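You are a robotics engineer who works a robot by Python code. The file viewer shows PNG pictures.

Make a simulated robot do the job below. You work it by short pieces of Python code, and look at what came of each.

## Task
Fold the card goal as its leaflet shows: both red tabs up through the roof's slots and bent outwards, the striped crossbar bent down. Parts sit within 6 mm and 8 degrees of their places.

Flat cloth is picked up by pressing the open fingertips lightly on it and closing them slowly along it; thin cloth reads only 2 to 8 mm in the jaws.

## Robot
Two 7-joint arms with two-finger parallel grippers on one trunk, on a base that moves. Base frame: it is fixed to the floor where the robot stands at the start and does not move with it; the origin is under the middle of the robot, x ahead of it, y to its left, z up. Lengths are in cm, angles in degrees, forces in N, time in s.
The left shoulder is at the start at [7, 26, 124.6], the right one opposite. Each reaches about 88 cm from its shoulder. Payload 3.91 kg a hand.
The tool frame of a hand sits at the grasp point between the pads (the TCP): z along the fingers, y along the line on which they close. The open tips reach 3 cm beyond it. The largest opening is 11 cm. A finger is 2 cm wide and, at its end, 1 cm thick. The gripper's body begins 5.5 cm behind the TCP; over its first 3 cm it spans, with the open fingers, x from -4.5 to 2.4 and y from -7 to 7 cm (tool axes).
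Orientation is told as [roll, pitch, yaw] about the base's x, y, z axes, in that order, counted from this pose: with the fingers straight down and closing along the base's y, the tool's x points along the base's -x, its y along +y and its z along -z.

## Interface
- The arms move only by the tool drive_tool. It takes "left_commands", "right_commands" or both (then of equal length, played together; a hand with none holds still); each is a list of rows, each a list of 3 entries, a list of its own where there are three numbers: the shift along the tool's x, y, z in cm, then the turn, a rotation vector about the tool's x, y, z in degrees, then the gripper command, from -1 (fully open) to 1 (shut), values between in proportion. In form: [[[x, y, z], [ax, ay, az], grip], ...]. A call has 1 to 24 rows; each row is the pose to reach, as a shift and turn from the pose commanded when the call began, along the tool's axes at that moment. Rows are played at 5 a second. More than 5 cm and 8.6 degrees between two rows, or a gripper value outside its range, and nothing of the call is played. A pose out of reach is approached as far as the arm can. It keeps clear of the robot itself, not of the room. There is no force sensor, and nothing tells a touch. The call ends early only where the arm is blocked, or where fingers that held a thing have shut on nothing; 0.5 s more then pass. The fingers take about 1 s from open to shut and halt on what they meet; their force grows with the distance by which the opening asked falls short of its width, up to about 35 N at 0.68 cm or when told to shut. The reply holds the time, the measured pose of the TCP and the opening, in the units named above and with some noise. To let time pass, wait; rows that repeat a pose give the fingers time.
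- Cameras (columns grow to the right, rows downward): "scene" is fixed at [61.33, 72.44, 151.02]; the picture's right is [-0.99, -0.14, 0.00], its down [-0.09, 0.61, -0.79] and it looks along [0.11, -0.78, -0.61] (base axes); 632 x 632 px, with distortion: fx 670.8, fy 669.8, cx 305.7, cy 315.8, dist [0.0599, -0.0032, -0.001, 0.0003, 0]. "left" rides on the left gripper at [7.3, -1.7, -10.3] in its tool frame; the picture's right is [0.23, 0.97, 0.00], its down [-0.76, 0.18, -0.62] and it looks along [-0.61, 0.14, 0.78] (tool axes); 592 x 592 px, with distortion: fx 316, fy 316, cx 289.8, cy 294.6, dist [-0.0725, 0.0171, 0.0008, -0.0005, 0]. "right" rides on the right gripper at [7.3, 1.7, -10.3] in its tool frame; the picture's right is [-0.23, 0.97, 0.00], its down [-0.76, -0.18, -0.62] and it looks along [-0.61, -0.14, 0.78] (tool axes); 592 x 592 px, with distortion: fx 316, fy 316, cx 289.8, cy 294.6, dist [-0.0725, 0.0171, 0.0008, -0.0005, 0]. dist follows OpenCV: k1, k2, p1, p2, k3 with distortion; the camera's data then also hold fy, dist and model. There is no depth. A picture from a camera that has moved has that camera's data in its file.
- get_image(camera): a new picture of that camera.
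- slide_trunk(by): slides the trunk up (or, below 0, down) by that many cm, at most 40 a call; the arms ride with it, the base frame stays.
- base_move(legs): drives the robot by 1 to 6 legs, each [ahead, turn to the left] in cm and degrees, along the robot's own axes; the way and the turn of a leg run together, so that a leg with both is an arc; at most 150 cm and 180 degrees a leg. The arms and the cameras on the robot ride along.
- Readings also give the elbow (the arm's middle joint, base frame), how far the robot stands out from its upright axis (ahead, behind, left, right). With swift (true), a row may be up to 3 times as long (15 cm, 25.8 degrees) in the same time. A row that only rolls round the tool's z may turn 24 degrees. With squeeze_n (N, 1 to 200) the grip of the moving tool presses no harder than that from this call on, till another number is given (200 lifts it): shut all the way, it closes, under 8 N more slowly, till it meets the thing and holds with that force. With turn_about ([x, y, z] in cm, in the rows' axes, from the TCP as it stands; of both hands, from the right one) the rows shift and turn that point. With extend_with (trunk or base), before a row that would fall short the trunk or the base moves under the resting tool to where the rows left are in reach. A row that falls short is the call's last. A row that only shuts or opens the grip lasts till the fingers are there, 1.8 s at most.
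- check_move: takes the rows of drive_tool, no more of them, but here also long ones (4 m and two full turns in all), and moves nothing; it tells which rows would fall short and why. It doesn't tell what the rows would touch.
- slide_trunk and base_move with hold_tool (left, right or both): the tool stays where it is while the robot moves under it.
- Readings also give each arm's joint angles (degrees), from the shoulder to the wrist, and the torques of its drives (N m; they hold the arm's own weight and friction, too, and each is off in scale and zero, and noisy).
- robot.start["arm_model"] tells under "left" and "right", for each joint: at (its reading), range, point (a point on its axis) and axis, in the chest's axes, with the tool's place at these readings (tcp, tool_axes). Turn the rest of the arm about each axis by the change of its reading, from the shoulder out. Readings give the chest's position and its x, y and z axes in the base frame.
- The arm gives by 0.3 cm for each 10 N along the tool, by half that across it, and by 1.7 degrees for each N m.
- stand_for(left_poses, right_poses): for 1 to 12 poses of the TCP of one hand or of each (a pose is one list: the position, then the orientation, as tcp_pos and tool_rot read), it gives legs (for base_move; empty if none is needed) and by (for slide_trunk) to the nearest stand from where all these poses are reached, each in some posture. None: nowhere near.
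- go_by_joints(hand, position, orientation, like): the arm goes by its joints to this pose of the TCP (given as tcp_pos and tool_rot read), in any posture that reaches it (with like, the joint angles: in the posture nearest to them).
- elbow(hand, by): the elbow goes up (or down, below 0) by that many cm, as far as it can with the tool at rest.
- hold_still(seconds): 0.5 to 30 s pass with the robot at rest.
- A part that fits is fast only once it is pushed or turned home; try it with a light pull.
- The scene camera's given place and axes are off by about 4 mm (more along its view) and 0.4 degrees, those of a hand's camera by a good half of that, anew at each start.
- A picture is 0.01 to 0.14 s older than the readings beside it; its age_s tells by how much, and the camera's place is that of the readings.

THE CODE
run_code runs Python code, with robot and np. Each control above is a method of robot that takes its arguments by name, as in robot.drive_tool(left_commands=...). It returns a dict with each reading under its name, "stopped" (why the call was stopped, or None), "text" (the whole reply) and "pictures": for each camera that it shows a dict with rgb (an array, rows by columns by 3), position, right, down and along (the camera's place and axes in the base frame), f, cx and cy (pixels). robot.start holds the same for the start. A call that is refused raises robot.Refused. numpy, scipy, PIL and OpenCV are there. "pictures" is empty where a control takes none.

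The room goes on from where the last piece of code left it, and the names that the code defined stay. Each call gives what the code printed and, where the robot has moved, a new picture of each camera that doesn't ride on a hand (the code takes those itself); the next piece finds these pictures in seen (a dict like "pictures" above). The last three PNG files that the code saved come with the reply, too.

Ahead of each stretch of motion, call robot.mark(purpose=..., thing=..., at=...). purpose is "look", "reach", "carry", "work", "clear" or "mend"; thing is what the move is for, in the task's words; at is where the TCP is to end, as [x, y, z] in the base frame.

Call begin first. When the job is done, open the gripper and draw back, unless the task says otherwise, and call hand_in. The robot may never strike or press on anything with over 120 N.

Request:
begin()

```text
The code runs in /workdir/runs/start0.
time: 0.0
left_tcp_pos: [49.23, -1.25, 111.34]
left_tool_rot: [0.0, 0.0, -0.1]
left_width: 10.99
left_joint angles: [132.7, -8.6, -129.7, 94.4, -39.9, 38.8, -164.5]
left_joint torques: [26.59, 5.34, 3.21, -3.72, -0.06, 0.03, 0.07]
left_elbow: [35.5, 17.81, 148.06]
right_tcp_pos: [36.05, -41.56, 110.32]
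right_tool_rot: [0.1, 0.0, 0.0]
right_width: 11.01
right_joint angles: [-20.4, 128.4, 19.1, 134.1, -59.8, 20.9, 153.2]
right_joint torques: [15.65, 11.12, 3.86, -2.52, 0.0, -0.02, -0.02]
right_elbow: [18.08, -55.16, 146.12]
trunk travel left (down, up): [-75.6, 18.4]
robot x, y, heading: [-0.16, -0.28, -0.1]
stands out: [54.4, 28.4, 32.5, 63.3]
chest position: [0.04, 0.08, 124.55]
chest axes: [[1.0, 0.0, -0.0001], [0.0, 1.0, 0.0002], [0.0001, -0.0002, 1.0]]
at 0 s; pictures: scene
```

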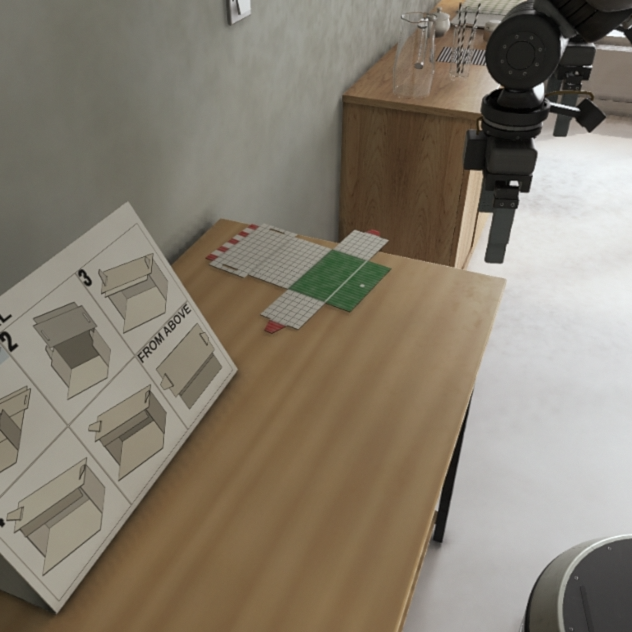

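```python
from PIL import Image
import cv2, json
print(robot.start.keys())
print(robot.start['arm_model'])
P={}
for c in ['scene','left','right']:
    r=robot.get_image(camera=c)
    p=r['pictures'][c]; P[c]=p
    print(c,{k:v for k,v in p.items() if k!='rgb'})
    im=Image.fromarray(p['rgb']); im=im.resize((im.width*2,im.height*2),Image.LANCZOS); im.save(c+'.png')
print(r['text'])
```

```text
dict_keys(['stopped', 'text', 'time', 'left_tcp_pos', 'left_tool_rot', 'left_width', 'left_joint angles', 'left_joint torques', 'left_elbow', 'right_tcp_pos', 'right_tool_rot', 'right_width', 'right_joint angles', 'right_joint torques', 'right_elbow', 'trunk travel left (down, up)', 'robot x, y, heading', 'stands out', 'chest position', 'chest axes', 'pictures', 'arm_model'])
{'left': {'at': [132.74, -8.6, -129.74, 94.43, -39.9, 38.82, -164.53], 'range': [[-66.0, 170.0], [-23.0, 147.0], [-147.0, 147.0], [2.0, 144.0], [-84.0, 84.0], [-115.0, 115.0], [-172.0, 172.0]], 'point': [[6.98, 18.81, 0.0], [6.98, 26.04, 0.0], [15.22, 24.35, 7.62], [35.54, 18.03, 23.7], [44.66, 0.06, 11.78], [49.34, -1.23, 5.74], [49.34, -1.23, 0.24]], 'axis': [[0.0, -1.0, 0.0002], [-0.6787, 0.0002, 0.7344], [-0.7261, 0.1493, -0.6711], [0.5921, 0.6321, -0.4999], [-0.751, 0.2076, -0.6269], [0.2667, 0.9638, -0.0002], [0.0, 0.0002, 1.0]], 'slides': [False, False, False, False, False, False, False], 'tcp': [49.34, -1.24, -13.26], 'tool_axes': [[-1.0, -0.0001, 0.0], [-0.0001, 1.0, -0.0002], [0.0, -0.0002, -1.0]]}, 'right': {'at': [-20.43, 128.36, 19.11, 134.12, -59.81, 20.86, 153.24], 'range': [[-66.0, 170.0], [-23.0, 147.0], [-147.0, 147.0], [2.0, 144.0], [-84.0, 84.0], [-115.0, 115.0], [-172.0, 172.0]], 'point': [[6.98, -18.75, 0.01], [6.98, -25.99, 0.01], [9.44, -34.89, 6.62], [18.2, -55.02, 21.75], [33.53, -40.28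, 11.97], [36.0, -41.51, 4.73], [36.0, -41.51, -0.77]], 'axis': [[0.0, -1.0, 0.0002], [-0.9372, 0.0001, 0.3489], [0.2165, -0.784, 0.5817], [-0.0484, 0.5865, 0.8085], [0.8342, -0.4214, 0.3556], [0.4505, 0.8928, 0.0013], [0.0003, 0.0014, -1.0]], 'slides': [False, False, False, False, False, False, False], 'tcp': [36.0, -41.49, -14.27], 'tool_axes': [[-1.0, 0.0003, -0.0003], [0.0003, 1.0, 0.0014], [0.0003, 0.0014, -1.0]]}}
scene {'position': array([ 61.33,  72.44, 151.02]), 'right': array([-0.9898, -0.1424,  0.    ]), 'down': array([-0.0872,  0.6059, -0.7908]), 'along': array([ 0.1126, -0.7827, -0.6121]), 'f': 670.8, 'cx': 305.7, 'cy': 315.8, 'fy': 669.8, 'dist': array([ 0.0599, -0.0032, -0.001 ,  0.0003,  0.    ]), 'model': 'radial', 'age_s': 0.088}
left {'position': array([ 42.13,  -2.95, 121.71]), 'right': array([-0.2262,  0.974 ,  0.0022]), 'down': array([0.7626, 0.1757, 0.6226]), 'along': array([ 0.6061,  0.1425, -0.7825]), 'f': 316.0, 'cx': 289.8, 'cy': 294.6, 'fy': 316.0, 'dist': array([-0.0725,  0.0171,  0.0008, -0.0005,  0.    ]), 'model': 'radial', 'age_s': 0.037}
right {'position': array([ 28.68, -39.85, 120.55]), 'right': array([0.2265, 0.974 , 0.0018]), 'down': array([ 0.7615, -0.1783,  0.6232]), 'along': array([ 0.6073, -0.1398, -0.782 ]), 'f': 316.0, 'cx': 289.8, 'cy': 294.6, 'fy': 316.0, 'dist': array([-0.0725,  0.0171,  0.0008, -0.0005,  0.    ]), 'model': 'radial', 'age_s': 0.044}
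taken
at 0 s; pictures: scene.png, left.png, right.png
```

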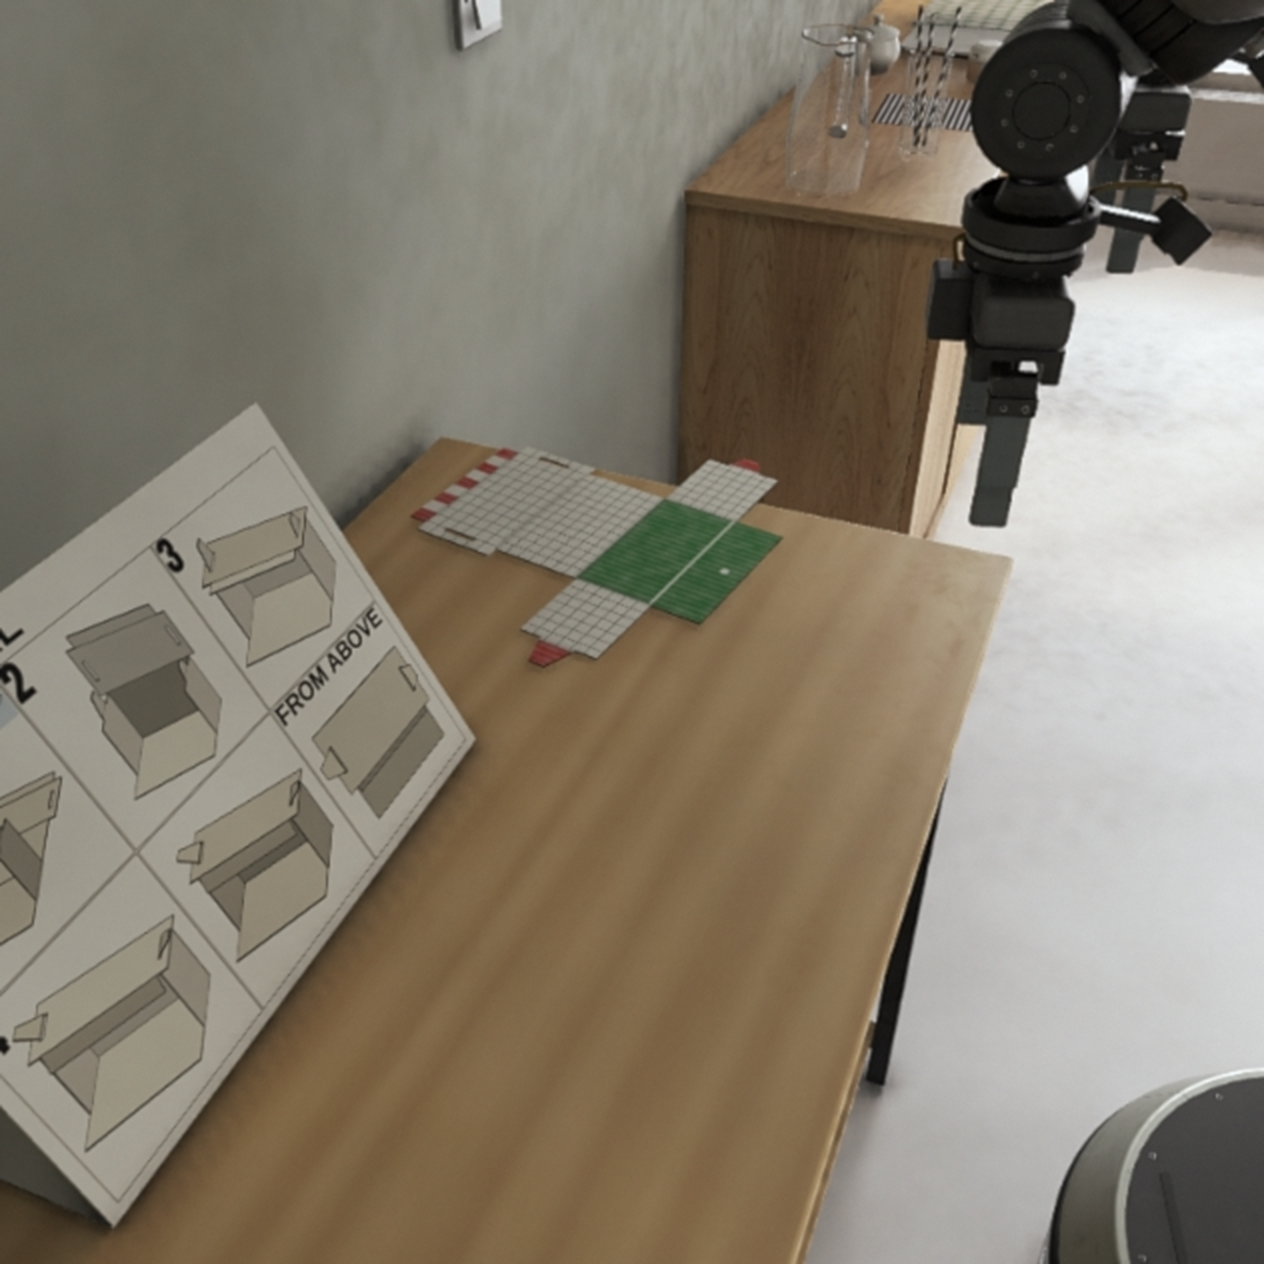

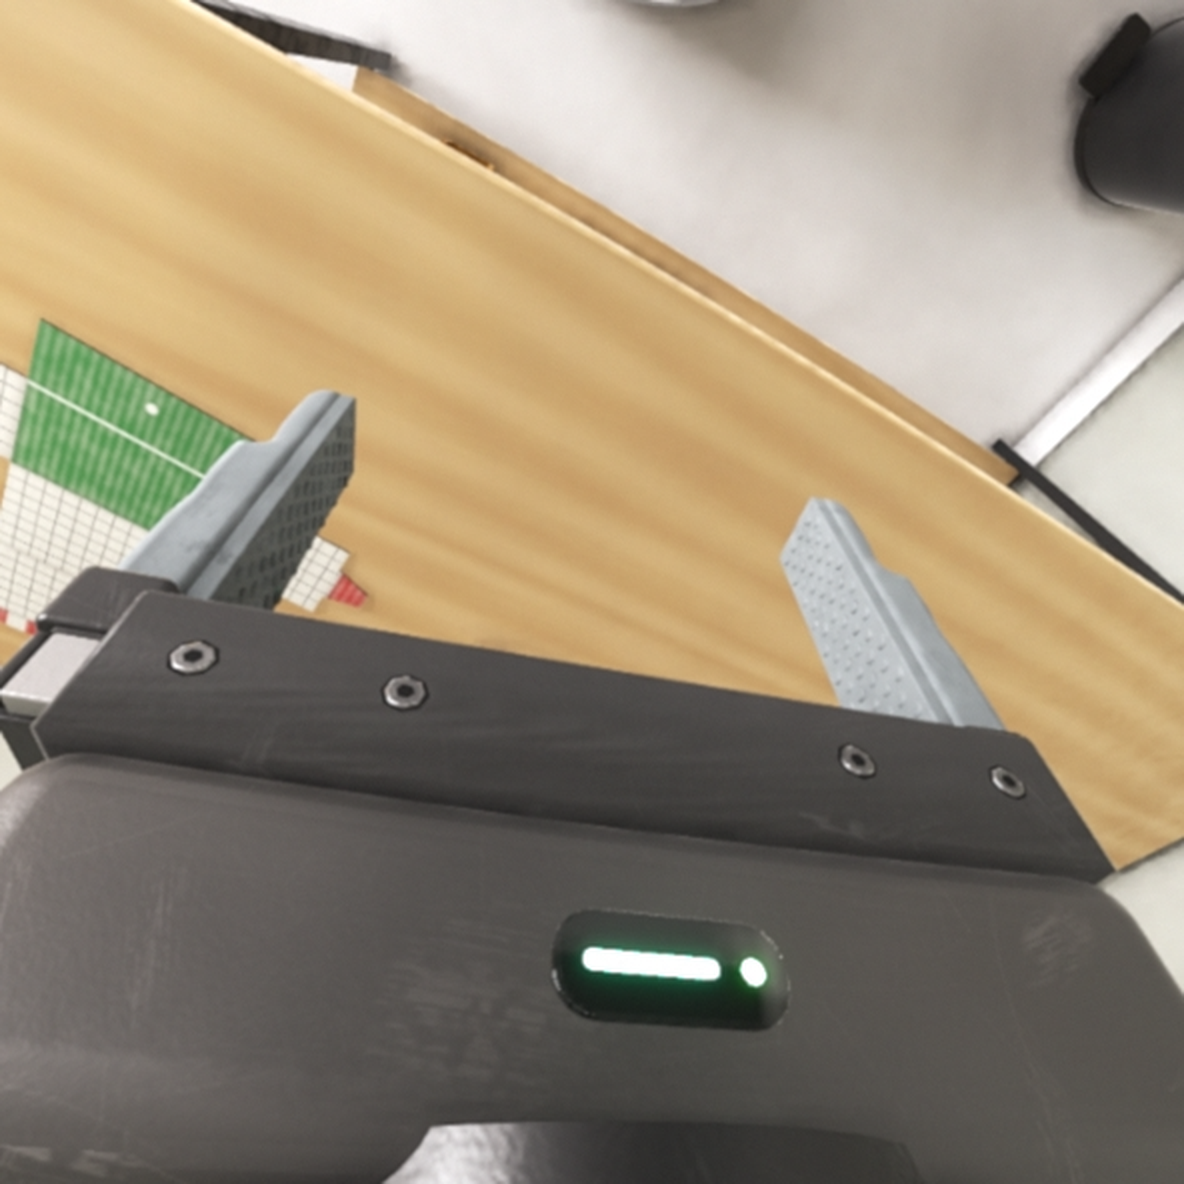

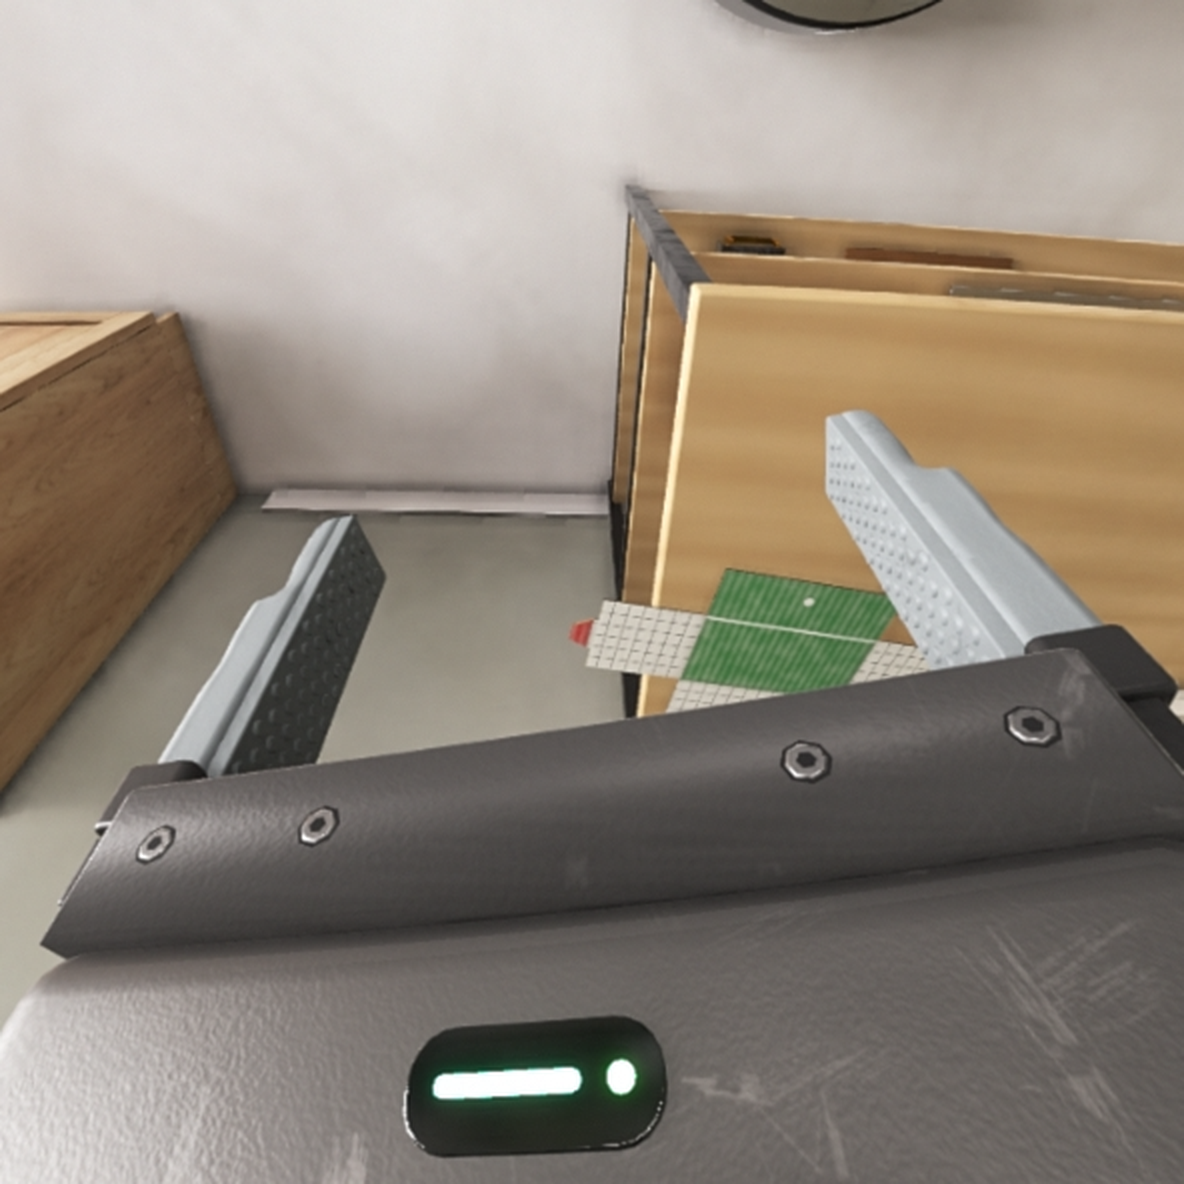

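```python
def avg(c,n=6):
    ps=[robot.get_image(camera=c)['pictures'][c] for i in range(n)]
    p=dict(ps[-1]); p['rgb']=np.mean([q['rgb'].astype(float) for q in ps],0).round().astype(np.uint8)
    for k in ['position','right','down','along']: p[k]=np.mean([q[k] for q in ps],0)
    return p
def crop(p,box,s,name,grid=0):
    im=Image.fromarray(p['rgb']).crop(box); im=im.resize((im.width*s,im.height*s),Image.BICUBIC)
    a=np.array(im)
    if grid:
        for x in range((box[0]//grid+1)*grid,box[2],grid):
            X=int((x-box[0]+.5)*s); cv2.line(a,(X,0),(X,8),(255,255,0),1); cv2.putText(a,str(x),(X-12,20),0,.4,(255,255,0),1)
        for y in range((box[1]//grid+1)*grid,box[3],grid):
            Y=int((y-box[1]+.5)*s); cv2.line(a,(0,Y),(8,Y),(255,255,0),1); cv2.putText(a,str(y),(10,Y+4),0,.4,(255,255,0),1)
    Image.fromarray(a).save(name)
def Kd(p): return np.array([[p['f'],0,p['cx']],[0,p.get('fy',p['f']),p['cy']],[0,0,1.]]),np.array(p['dist'],float)
def Rc(p): return np.array([p['right'],p['down'],p['along']],float)
def ray(p,uv):
    K,d=Kd(p); n=cv2.undistortPointsIter(np.array([[uv]],float),K,d,None,None,(3,100,1e-9))[0,0]
    v=Rc(p).T@np.array([n[0],n[1],1.]); return np.array(p['position'],float),v/np.linalg.norm(v)
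def onz(p,uv,z):
    o,v=ray(p,uv); return o+v*(z-o[2])/v[2]
def proj(p,X):
    K,d=Kd(p); X=np.atleast_2d(np.array(X,float)); Xc=(X-p['position'])@Rc(p).T
    return cv2.projectPoints(Xc,np.zeros(3),np.zeros(3),K,d)[0][:,0]
def tri(obs):
    A=np.zeros((3,3));b=np.zeros(3);rs=[ray(p,uv) for p,uv in obs]
    for o,v in rs:
        M=np.eye(3)-np.outer(v,v);A+=M;b+=M@o
    X=np.linalg.solve(A,b)
    return X,[round(float(np.linalg.norm(np.cross(X-o,v))),2) for o,v in rs]
np.set_printoptions(precision=2,suppress=True)
S0=avg('scene',8);L0=avg('left');R0=avg('right')
crop(S0,(190,205,410,345),6,'a.png',10)
crop(S0,(0,190,250,620),3,'b.png')
crop(R0,(270,260,480,370),6,'c.png',10)
print(robot.get_image(camera='scene')['text'])
```

```text
taken
at 0 s; pictures: a.png, b.png, c.png
```

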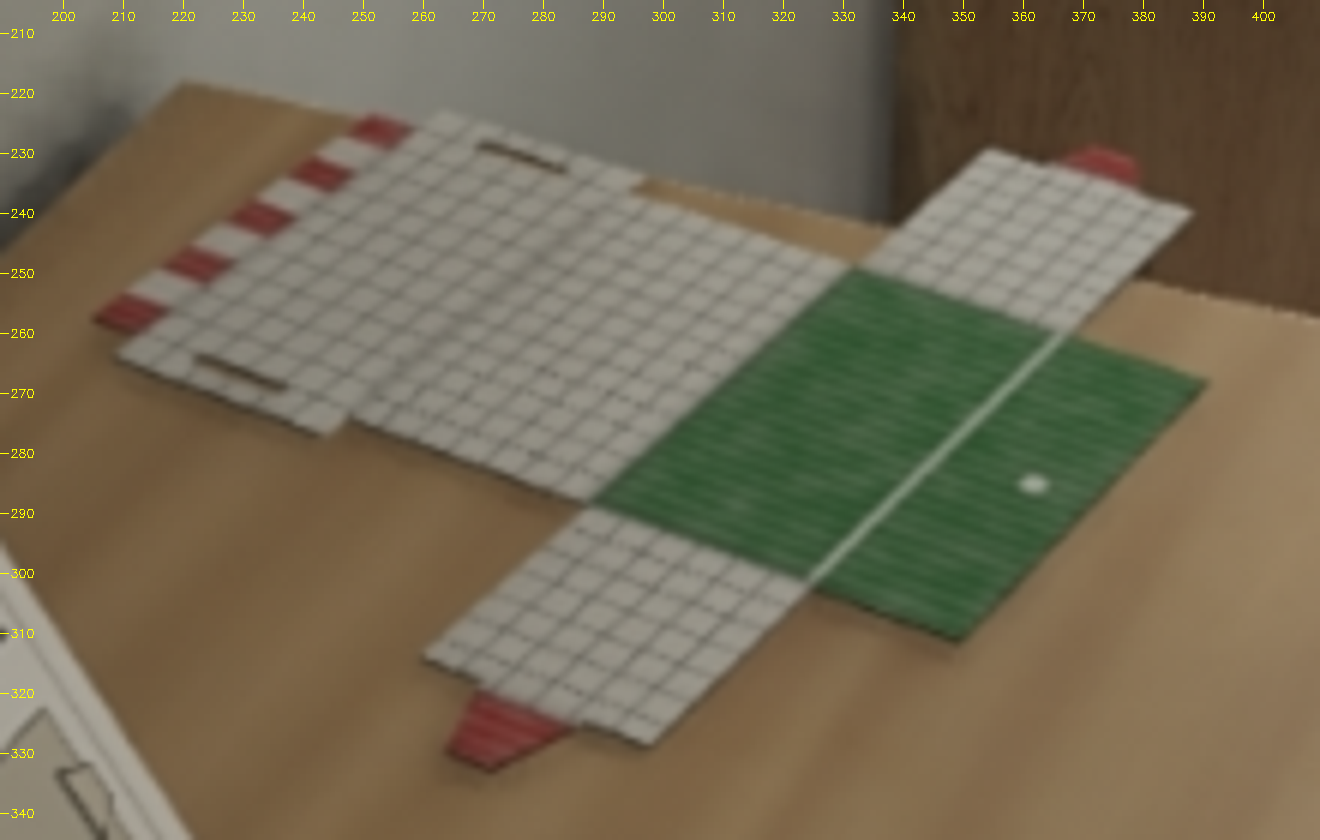

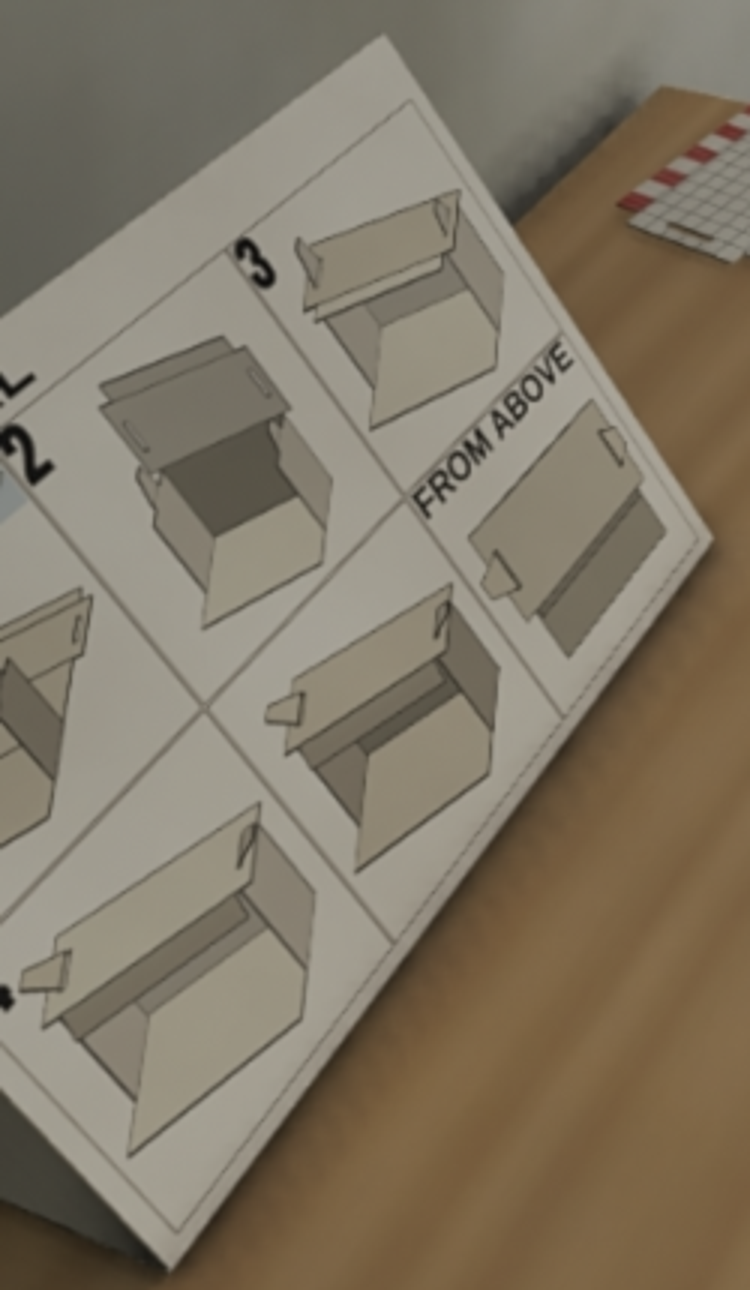

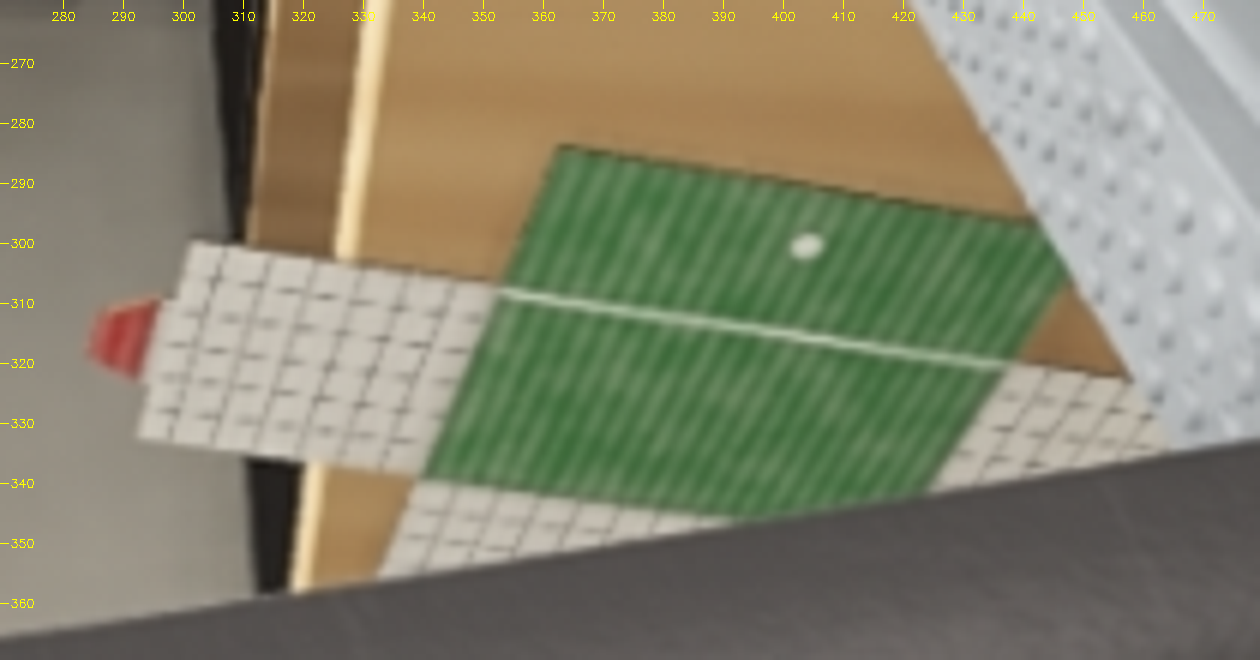

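```python
crop(L0,(0,145,200,325),6,'a.png',10)
def px(box,s,X,Y): return (box[0]+(X+.5)/s-.5, box[1]+(Y+.5)/s-.5)
sb=(190,205);rb=(270,260)
pairs={'frontR':((1209,381),(560,144)),'spot':((1033,484),(806,246)),'backR':((853,265),(423,477)),'Rtopback':((989,148),(137,438)),'Rtopfront':((1193,211),(191,239)),'lineL':((808,584),(1008,364))}
for k,(a,b) in pairs.items():
    print(k,tri([(S0,px(sb,6,*a)),(R0,px(rb,6,*b))]))
print('tablecorner',tri([(S0,(506,279)),(R0,(345.5,141.5))]))
print('spot3',tri([(S0,px(sb,6,1033,484)),(R0,px(rb,6,806,246)),(L0,(75.5,204))]))
print('spotLR',tri([(R0,px(rb,6,806,246)),(L0,(75.5,204))]))
# leaflet rectify
src=np.float32([[128,202],[238,370],[57,613],[0,0]])
```

```text
frontR (array([ 60.47, -35.17,  80.16]), [0.04, 0.04])
spot (array([ 65.55, -28.72,  80.2 ]), [0.06, 0.06])
backR (array([ 72.36, -40.4 ,  80.18]), [0.02, 0.02])
Rtopback (array([ 68.59, -48.56,  80.22]), [0.05, 0.05])
Rtopfront (array([ 61.44, -45.42,  80.17]), [0.03, 0.03])
lineL (array([ 71.72, -22.74,  80.11]), [0.04, 0.04])
tablecorner (array([ 39.04, -35.24,  79.55]), [0.15, 0.15])
spot3 (array([ 65.47, -28.67,  80.11]), [0.07, 0.18, 0.25])
spotLR (array([ 65.48, -28.66,  80.05]), [0.22, 0.22])
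at 0 s; pictures: a.png
```

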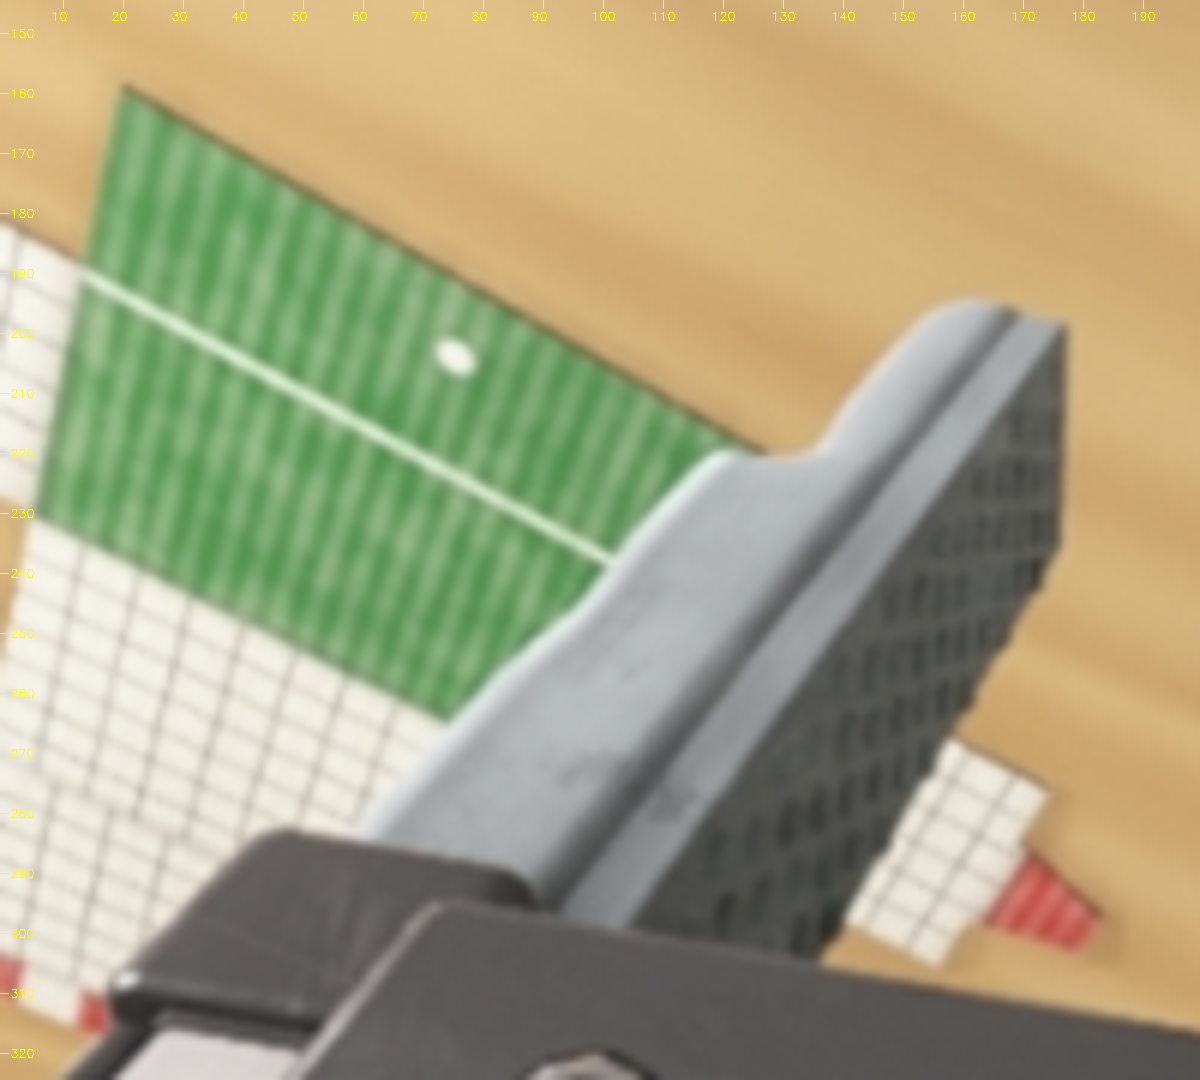

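```python
ZT=80.17
pts={'frontR':(1209,381),'frontL':(962,641),'backR':(853,265),'backL':(590,505),'Rtb':(989,148),'Rtf':(1193,211),'Ltb':(422,656),'Ltf':(650,746),'roofL0':(326,435),'roofL1':(115,355),'roofR0':(648,178),'roofR1':(443,110),'barL':(92,319),'barR':(378,113),'tabL0':(483,688),'tabL1':(575,729),'tabL2':(490,772),'tabL3':(445,752),'tabR2':(1090,146),'tabR3':(1135,158),'tblfar':(183,81),'tbl1':(1320,316)}
W={k:onz(S0,px(sb,6,*v),ZT) for k,v in pts.items()}
O=(W['backR']+W['backL'])/2; ev=(W['Ltb']+W['Ltf']-W['Rtb']-W['Rtf']); ev/=np.linalg.norm(ev); eu=np.array([ev[1],-ev[0],0])
print(O,eu,np.degrees(np.arctan2(eu[1],eu[0])))
for k,v in W.items(): print(k,v,np.array([(v-O)@eu,(v-O)@ev]))
print(onz(S0,(506,279),80),onz(S0,(402,630),80),onz(S0,(238,370),80),onz(S0,(57,613),80))
def ortho(p,O,ex,ey,xr,yr,s,name=None,grid=True):
    xs=np.arange(xr[0],xr[1],1/s);ys=np.arange(yr[0],yr[1],1/s)
    X,Y=np.meshgrid(xs,ys);Q=O+X[...,None]*ex+Y[...,None]*ey
    uv=proj(p,Q.reshape(-1,3)).reshape(X.shape+(2,)).astype(np.float32)
    a=cv2.remap(p['rgb'],uv[...,0],uv[...,1],cv2.INTER_CUBIC)
    if grid:
        for x in range(int(np.ceil(xr[0])),int(xr[1])+1):
            c=int((x-xr[0])*s);cv2.line(a,(c,0),(c,10 if x%5==0 else 5),(255,255,0),1)
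            if x%2==0: cv2.putText(a,str(x),(c-8,22),0,.4,(255,255,0),1)
        for y in range(int(np.ceil(yr[0])),int(yr[1])+1):
            c=int((y-yr[0])*s);cv2.line(a,(0,c),(10 if y%5==0 else 5,c),(255,255,0),1)
            if y%2==0: cv2.putText(a,str(y),(12,c+4),0,.4,(255,255,0),1)
    if name: Image.fromarray(a).save(name)
    return a
ortho(S0,O,-ev,-eu,(-22,22),(-24,16),30,'a.png');
ortho(S0,np.array([0,0,80.]),np.array([0,-1.,0]),np.array([-1.,0,0]),(-50,60),(-115,-25),10,'b.png');
a0=onz(S0,(238,370),80);a1=onz(S0,(57,613),80);ex=(a0-a1)/np.linalg.norm(a0-a1)
o,v=ray(S0,(128,202)); t=((a0-o)@ex)/(v@ex); top=o+t*v; print('leaf top',top)
ey=(a0-top)/np.linalg.norm(a0-top)
ortho(S0,a0,ex,ey,(-50,2),(-38,2),24,'c.png');
```

```text
[ 75.53 -33.03  80.17] [ 0.91 -0.4   0.  ] -23.881669777852025
frontR [ 60.44 -35.12  80.17] [-12.95  -8.03]
frontL [ 66.93 -20.49  80.17] [-12.95   7.98]
backR [ 72.35 -40.39  80.17] [ 0.07 -8.02]
backL [ 78.71 -25.67  80.17] [-0.07  8.02]
Rtb [ 68.56 -48.56  80.17] [ -0.08 -17.03]
Rtf [ 61.42 -45.37  80.17] [ -7.91 -17.  ]
Ltb [ 82.29 -17.56  80.17] [-0.09 16.88]
Ltf [ 75.15 -14.4   80.17] [-7.9  16.88]
roofL0 [ 87.44 -28.2   80.17] [8.93 9.24]
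roofL1 [ 95.06 -31.65  80.17] [17.29  9.17]
roofR0 [ 79.89 -44.92  80.17] [ 8.8  -9.11]
roofR1 [ 87.68 -48.45  80.17] [17.35 -9.18]
barL [ 96.33 -33.6   80.17] [19.24  7.9 ]
barR [ 89.89 -47.91  80.17] [19.15 -7.8 ]
tabL0 [ 80.27 -16.33  80.17] [-2.43 17.19]
tabL1 [ 77.35 -14.85  80.17] [-5.69 17.36]
tabL2 [ 79.38 -12.62  80.17] [-4.75 20.22]
tabL3 [ 80.78 -13.31  80.17] [-3.18 20.15]
tabR2 [ 65.13 -49.18  80.17] [ -2.97 -18.98]
tabR3 [ 63.55 -48.59  80.17] [ -4.66 -19.08]
tblfar [ 97.15 -49.11  80.17] [26.28 -5.95]
tbl1 [ 57.06 -39.42  80.17] [-14.3  -13.32]
[ 39.3  -34.66  80.  ] [56.39 34.54 80.  ] [82.9  -3.13 80.  ] [93.62 37.82 80.  ]
leaf top [ 97.7   -7.   106.16]
at 0 s; pictures: a.png, b.png, c.png
```

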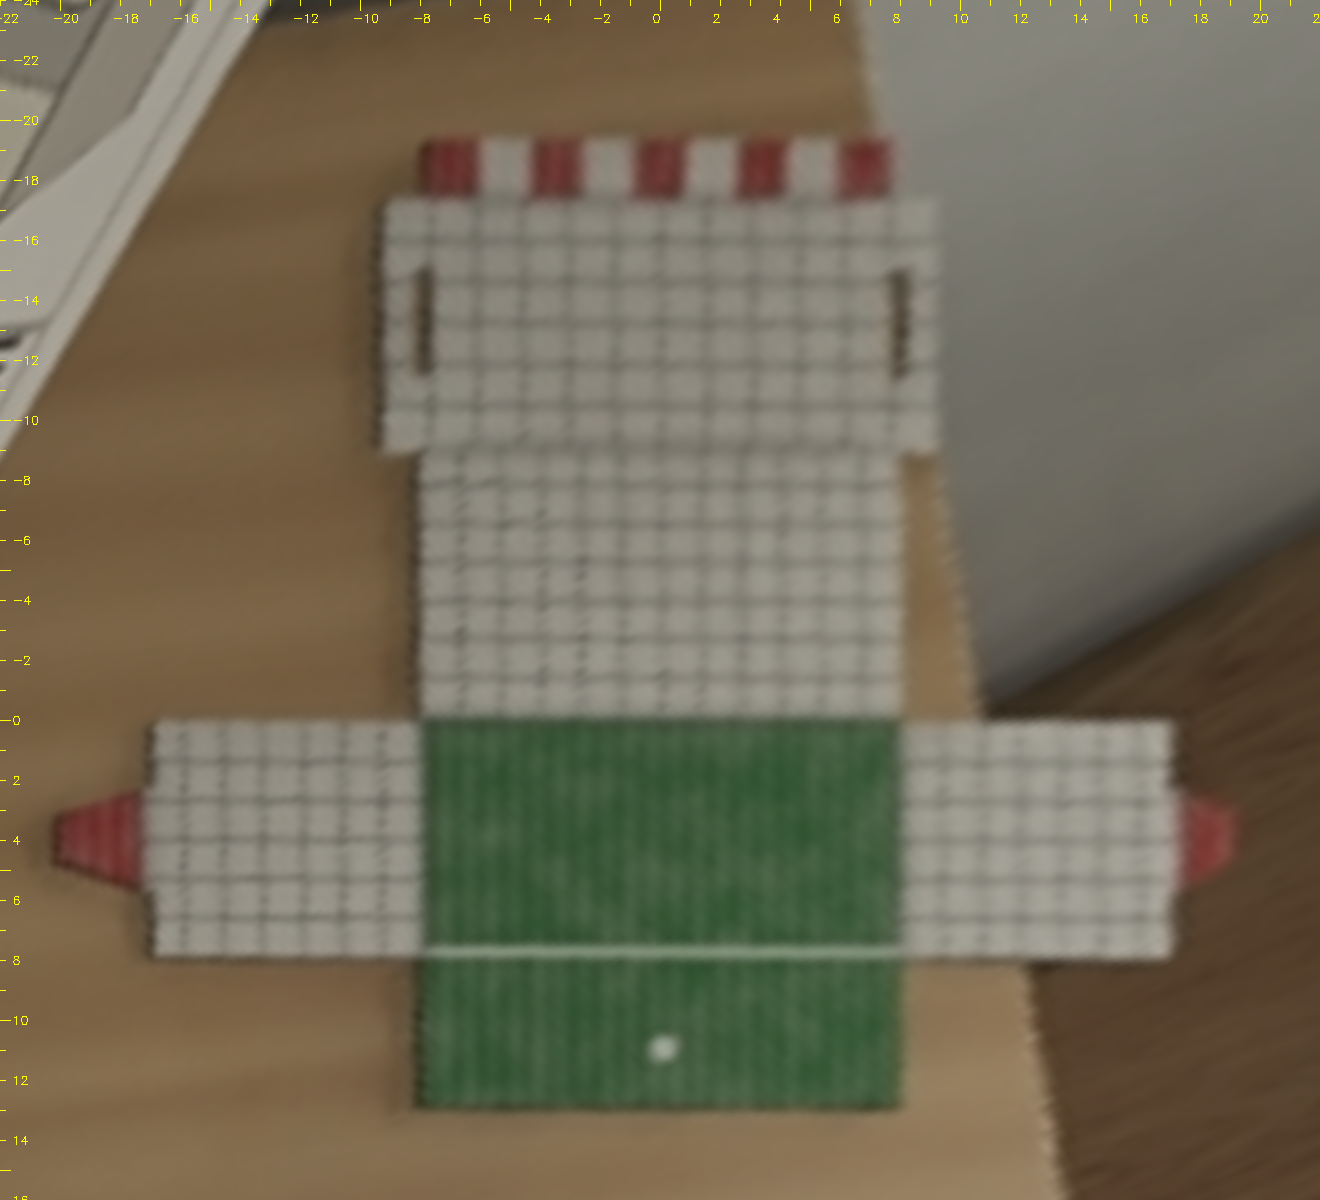

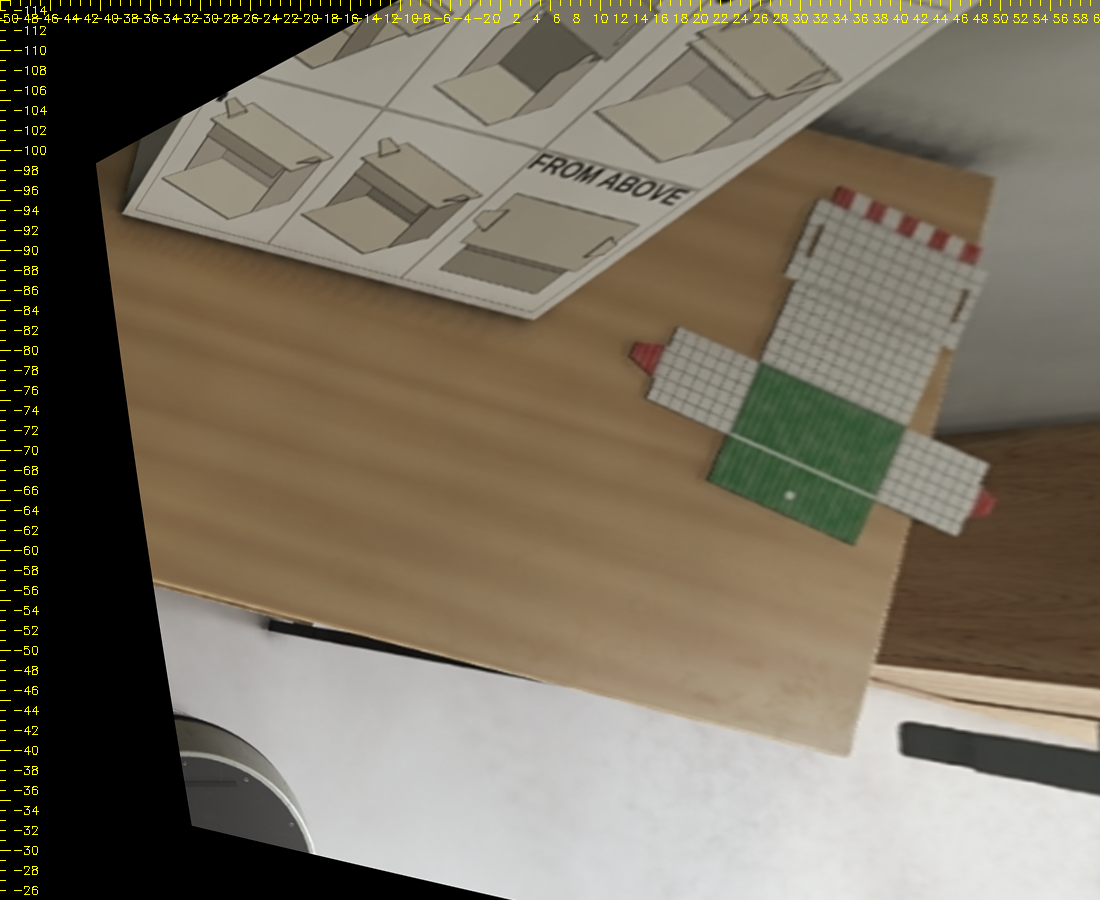

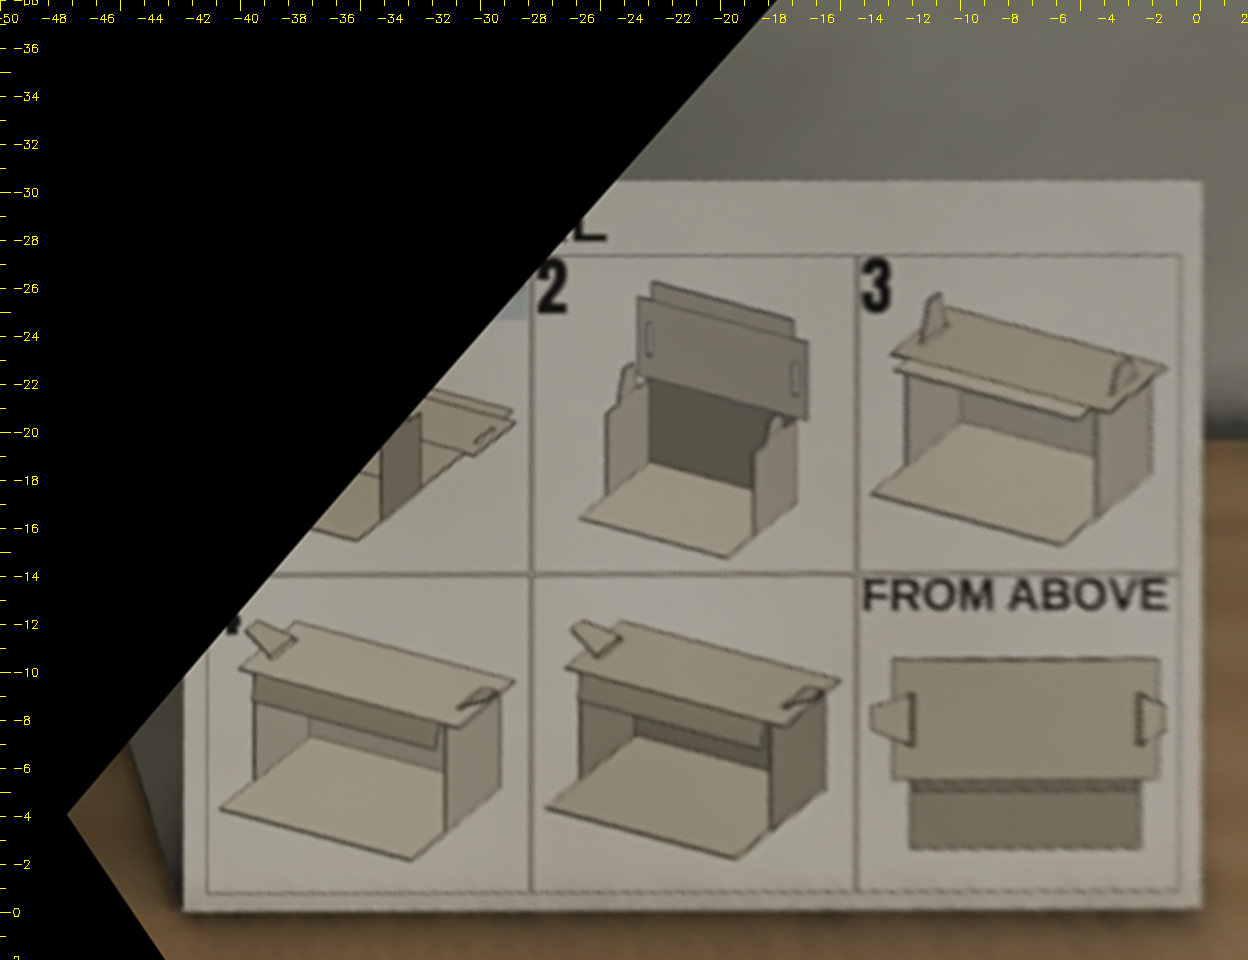

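```python
from scipy.spatial.transform import Rotation as Rot, Slerp
from scipy.optimize import least_squares
RD=np.diag([-1.,1,-1])
def rpy2R(r): return Rot.from_euler('xyz',r,degrees=True).as_matrix()@RD
def R2rpy(R): return Rot.from_matrix(R@RD).as_euler('xyz',degrees=True)
def rot(ax,deg): ax=np.array(ax,float); return Rot.from_rotvec(ax/np.linalg.norm(ax)*np.radians(deg)).as_matrix()
EZ=np.array([0,0,1.])
r=robot.get_image(camera='left'); print(r.keys())
AM=robot.start['arm_model']
def fk(h,q,chest=None):
    m=AM[h]; R=np.eye(3); t=np.zeros(3); ps=[];axs=[]
    for i in range(7):
        p=np.array(m['point'][i]);a=np.array(m['axis'][i])
        ps.append(R@p+t);axs.append(R@a)
        Ri=rot(a,q[i]-m['at'][i]); t=t+R@(p-Ri@p); R=R@Ri
    c=np.array([0,0,124.55]) if chest is None else np.array(chest)
    return R@np.array(m['tcp'])+t+c, R@np.array(m['tool_axes']).T, np.array(ps)+c, np.array(axs)
def ik(h,p,R,q0,chest=None,w=0.002):
    rg=np.array(AM[h]['range']); q0=np.clip(q0,rg[:,0]+2.1,rg[:,1]-2.1)
    def f(q):
        P,Q,_,_=fk(h,q,chest); return np.r_[P-p,Rot.from_matrix(Q@R.T).as_rotvec()*30,w*(q-q0)]
    s=least_squares(f,q0,bounds=(rg[:,0]+2,rg[:,1]-2)); return s.x,np.linalg.norm(s.fun[:6])
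# table front edge
for p,uvs in [(S0,[(506,279),(470,400),(436,514),(402,630)]),(L0,[(150,34),(300,123),(450,214),(585,298)]),(R0,[(350,141),(450,146),(585,154)])]:
    print([onz(p,uv,80)[:2] for uv in uvs],[round(onz(p,uv,80)@np.array([.9707,-.2402,0]),2) for uv in uvs])
TA=-13.9; TX=rot(EZ,TA)[:,0]; TY=rot(EZ,TA)[:,1]
pA=O-4*eu+3*EZ; RA=rpy2R([0,0,-23.9])
for cz in [124.55,115,108]:
    print(cz,ik('right',pA,RA,np.array(AM['right']['at']),[0,0,cz]))
    for s in [1,-1]:
        RL=np.array([s*TY,s*EZ,TX]).T; pL=43*TX+3*TY+80.1*EZ
        q=np.array(AM['left']['at']);p0,R0_,_,_=fk('left',q,[0,0,cz]); sl=Slerp([0,1],Rot.from_matrix([R0_,RL])); em=0
        for t in np.linspace(0,1,12):
            q,e=ik('left',p0+(pL-p0)*t,sl(t).as_matrix(),q,[0,0,cz]); em=max(e,em)
        print('  L',s,q,round(e,2),round(em,2),fk('left',q,[0,0,cz])[2][3])
print(robot.stand_for(right_poses=[list(pA)+[0,0,-23.9]]))
```

```text
dict_keys(['stopped', 'text', 'taken', 'pictures'])
[array([ 39.3 , -34.66]), array([47.38, -1.62]), array([52.59, 19.29]), array([56.39, 34.54])] [np.float64(46.47), np.float64(46.38), np.float64(46.41), np.float64(46.45)]
[array([ 43.55, -17.62]), array([48.6, -0.1]), array([54.91, 23.66]), array([63.17, 56.79])] [np.float64(46.51), np.float64(47.2), np.float64(47.61), np.float64(47.68)]
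[array([ 38.84, -34.71]), array([ 41.96, -22.71]), array([46.39, -5.26])] [np.float64(46.04), np.float64(46.18), np.float64(46.3)]
124.55 (array([-64.  , 145.  ,  25.85,  91.97, -26.96,  13.46, 170.  ]), np.float64(19.263746703976715))
  L 1 [  89.5   -21.   -145.    110.84  -82.    -75.7  -170.  ] 32.2 32.2 [ 41.65  10.82 121.71]
  L -1 [  57.87  -20.2  -145.     80.34  -39.   -113.    -94.41] 0.18 0.18 [ 35.19  11.3  103.84]
115 (array([-64.  , 145.  ,  35.27,  87.25, -37.86,  17.87, 168.52]), np.float64(14.175882305454067))
  L 1 [ 105.06  -21.   -145.    124.52  -82.    -74.4  -170.  ] 29.44 29.44 [ 41.14  10.82 121.56]
  L -1 [  75.13  -19.6  -145.    100.77   -9.31 -113.   -120.41] 2.28 3.26 [ 40.21  11.67 103.55]
108 (array([-64.  , 145.  ,  44.26,  82.85, -48.96,  20.7 , 164.41]), np.float64(11.682842539333821))
  L 1 [ 115.44  -21.   -145.    131.9   -82.    -75.13 -170.  ] 27.38 27.38 [ 39.4   10.82 120.61]
  L -1 [  85.45  -17.57 -140.58  111.63   -0.02 -113.   -130.65] 3.3 6.94 [ 42.16  12.74 102.8 ]
{'stopped': None, 'text': 'legs: [[15.0, 0.0]]\nby: 0.0', 'legs': [[15.0, 0.0]], 'by': 0.0, 'pictures': {}}
at 0 s; pictures: scene
```

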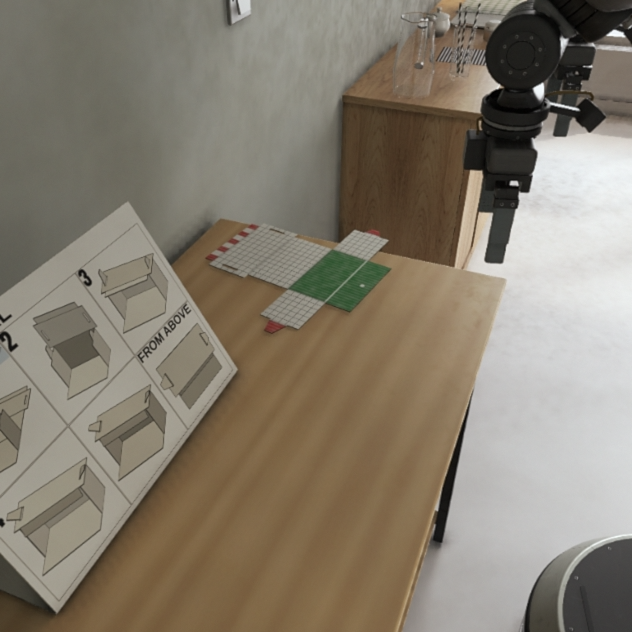

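```python
import time
def rodr(a,th):
    K=np.array([[0,-a[2],a[1]],[a[2],0,-a[0]],[-a[1],a[0],0]]); return np.eye(3)+np.sin(th)*K+(1-np.cos(th))*K@K
AMn={h:dict(p=np.array(m['point']),a=np.array(m['axis'])/np.linalg.norm(m['axis'],axis=1)[:,None],at=np.array(m['at']),rg=np.array(m['range']),tcp=np.array(m['tcp']),ta=np.array(m['tool_axes']).T) for h,m in AM.items()}
def fk(h,q,chest=None):
    m=AMn[h]; R=np.eye(3); t=np.zeros(3); ps=[];axs=[]
    for i in range(7):
        p=m['p'][i];a=m['a'][i]; ps.append(R@p+t);axs.append(R@a)
        Ri=rodr(a,np.radians(q[i]-m['at'][i])); t=t+R@(p-Ri@p); R=R@Ri
    c=np.array([0,0,124.55]) if chest is None else np.array(chest)
    return R@m['tcp']+t+c, R@m['ta'], np.array(ps)+c, np.array(axs)
def ik(h,p,R,q0,chest=None,it=60,ns=0.1):
    rg=AMn[h]['rg']; q=np.array(q0,float); mid=rg.mean(1);hw=(rg[:,1]-rg[:,0])/2
    for k in range(it):
        P,Q,ps,ax=fk(h,q,chest); e=np.r_[p-P,cv2.Rodrigues(R@Q.T)[0][:,0]*30]
        J=np.vstack([np.cross(ax,P-ps).T,ax.T*30]); Ji=J.T@np.linalg.inv(J@J.T+4*np.eye(6))
        x=(q-mid)/hw
        d=np.degrees(Ji@e+(np.eye(7)-Ji@J)@(-ns*x**3*(k<it-6)))
        d*=min(1,15/max(1e-9,abs(d).max())); q=np.clip(q+d,rg[:,0]+2,rg[:,1]-2)
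    return q,np.linalg.norm(e)
def marg(h,q): rg=AMn[h]['rg']; return min((q-rg[:,0]).min(),(rg[:,1]-q).min())
def gik(h,p,R,chest,n=16):
    rg=AMn[h]['rg'];rs=np.random.RandomState(0);out=[]
    for i in range(n):
        q,e=ik(h,p,R,rg.mean(1)+.8*(rs.rand(7)-.5)*(rg[:,1]-rg[:,0]),chest,80,.3)
        if e<.1 and all(abs(q-o).max()>25 for o in out): out.append(q)
    return sorted(out,key=lambda q:-marg(h,q))
def show(name,h,p,R,chest):
    o=gik(h,p,R,chest); print(name, 'none' if not o else '')
    for q in o[:3]: print('    ',q.round(0),round(marg(h,q)),fk(h,q,chest)[2][3].round(0))
for cz in [124.55,112]:
    ch=[0,0,cz]; print('chest',cz)
    for s in [1,-1]: show('L%d'%s,'left',43*TX+3*TY+80.1*EZ,np.array([s*TY,s*EZ,TX]).T,ch)
    for pit in [0,-25]:
        RA=rpy2R([0,pit,-23.9]); show('A%d'%pit,'right',O-4*eu-3*RA[:,2],RA,ch)
    RA=rpy2R([0,-25,-13.9]); show('B','right',51*TX+3*TY+80*EZ-3*RA[:,2],RA,ch)
    RA=rpy2R([0,-35,76.1]); show('Rflap','right',51*TX-13*TY+85*EZ-3*RA[:,2],RA,ch)
    RA=rpy2R([0,35,76.1]); show('Lflap','right',51*TX+19*TY+85*EZ-3*RA[:,2],RA,ch)
```

```text
chest 124.55
L1 
     [ -3.  -6. -62.  79.  48.   9. -89.] 17 [ 6. 19. 87.]
L-1 
     [ -7.  -9. -54.  80.  40.  12.  86.] 14 [ 4. 18. 88.]
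A0 
     [ 62.   5.   2.  19.  -5. -81.  24.] 17 [ 42. -29. 110.]
A-25 
     [ 42.  13. -15.  61. -33. -77.  64.] 36 [ 34. -34.  99.]
     [ 38.   8. -11.  65.  -3. -80.  33.] 31 [ 33. -31.  97.]
     [ 39.   2.  -8.  63.  26. -78.   3.] 25 [ 33. -27.  97.]
B 
     [  86.    2. -124.  103.  -69.  -34. -153.] 15 [ 45. -25. 120.]
     [  25.   12.  -56.  107.   18. -103.   51.] 12 [ 24. -31.  91.]
Rflap 
     [ 55.  60. -72. 111. -53.  -2.  55.] 31 [ 25. -57. 113.]
     [100.   0. 144. 109.  71.  -6.  88.] 3 [ 45. -28. 128.]
Lflap none
chest 112
L1 
     [  -3.   -6.  -65.  105.   52.   -8. -108.] 17 [ 6. 19. 75.]
L-1 
     [ -6.  -7. -61. 105.  47.  -7.  71.] 16 [ 5. 19. 75.]
A0 
     [  65.    6.   12.   37.  -38. -104.   51.] 11 [ 42. -30.  99.]
     [  61.    4.   -3.   44.   17. -106.    6.] 9 [ 42. -29.  97.]
     [  61.    4.    5.   45.   -9. -106.   26.] 9 [ 41. -29.  96.]
A-25 
     [ 44.   7.  -5.  77.  -9. -98.  33.] 17 [ 35. -30.  87.]
     [ 44.   8. -13.  77.  16. -98.  15.] 17 [ 35. -31.  87.]
     [ 77.  27. -70.  61. -81. -37. 140.] 3 [ 42. -40. 105.]
B 
     [ 105.    2. -122.  116.  -70.  -19. -143.] 14 [ 44. -24. 120.]
Rflap 
     [ 78.  64. -79. 121. -60.   7.  72.] 23 [ 26. -59. 109.]
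     [119.  -1. 141. 121.  69.   6.  89.] 6 [ 41. -28. 128.]
Lflap none
at 0 s; pictures: none, as the robot has not moved
```

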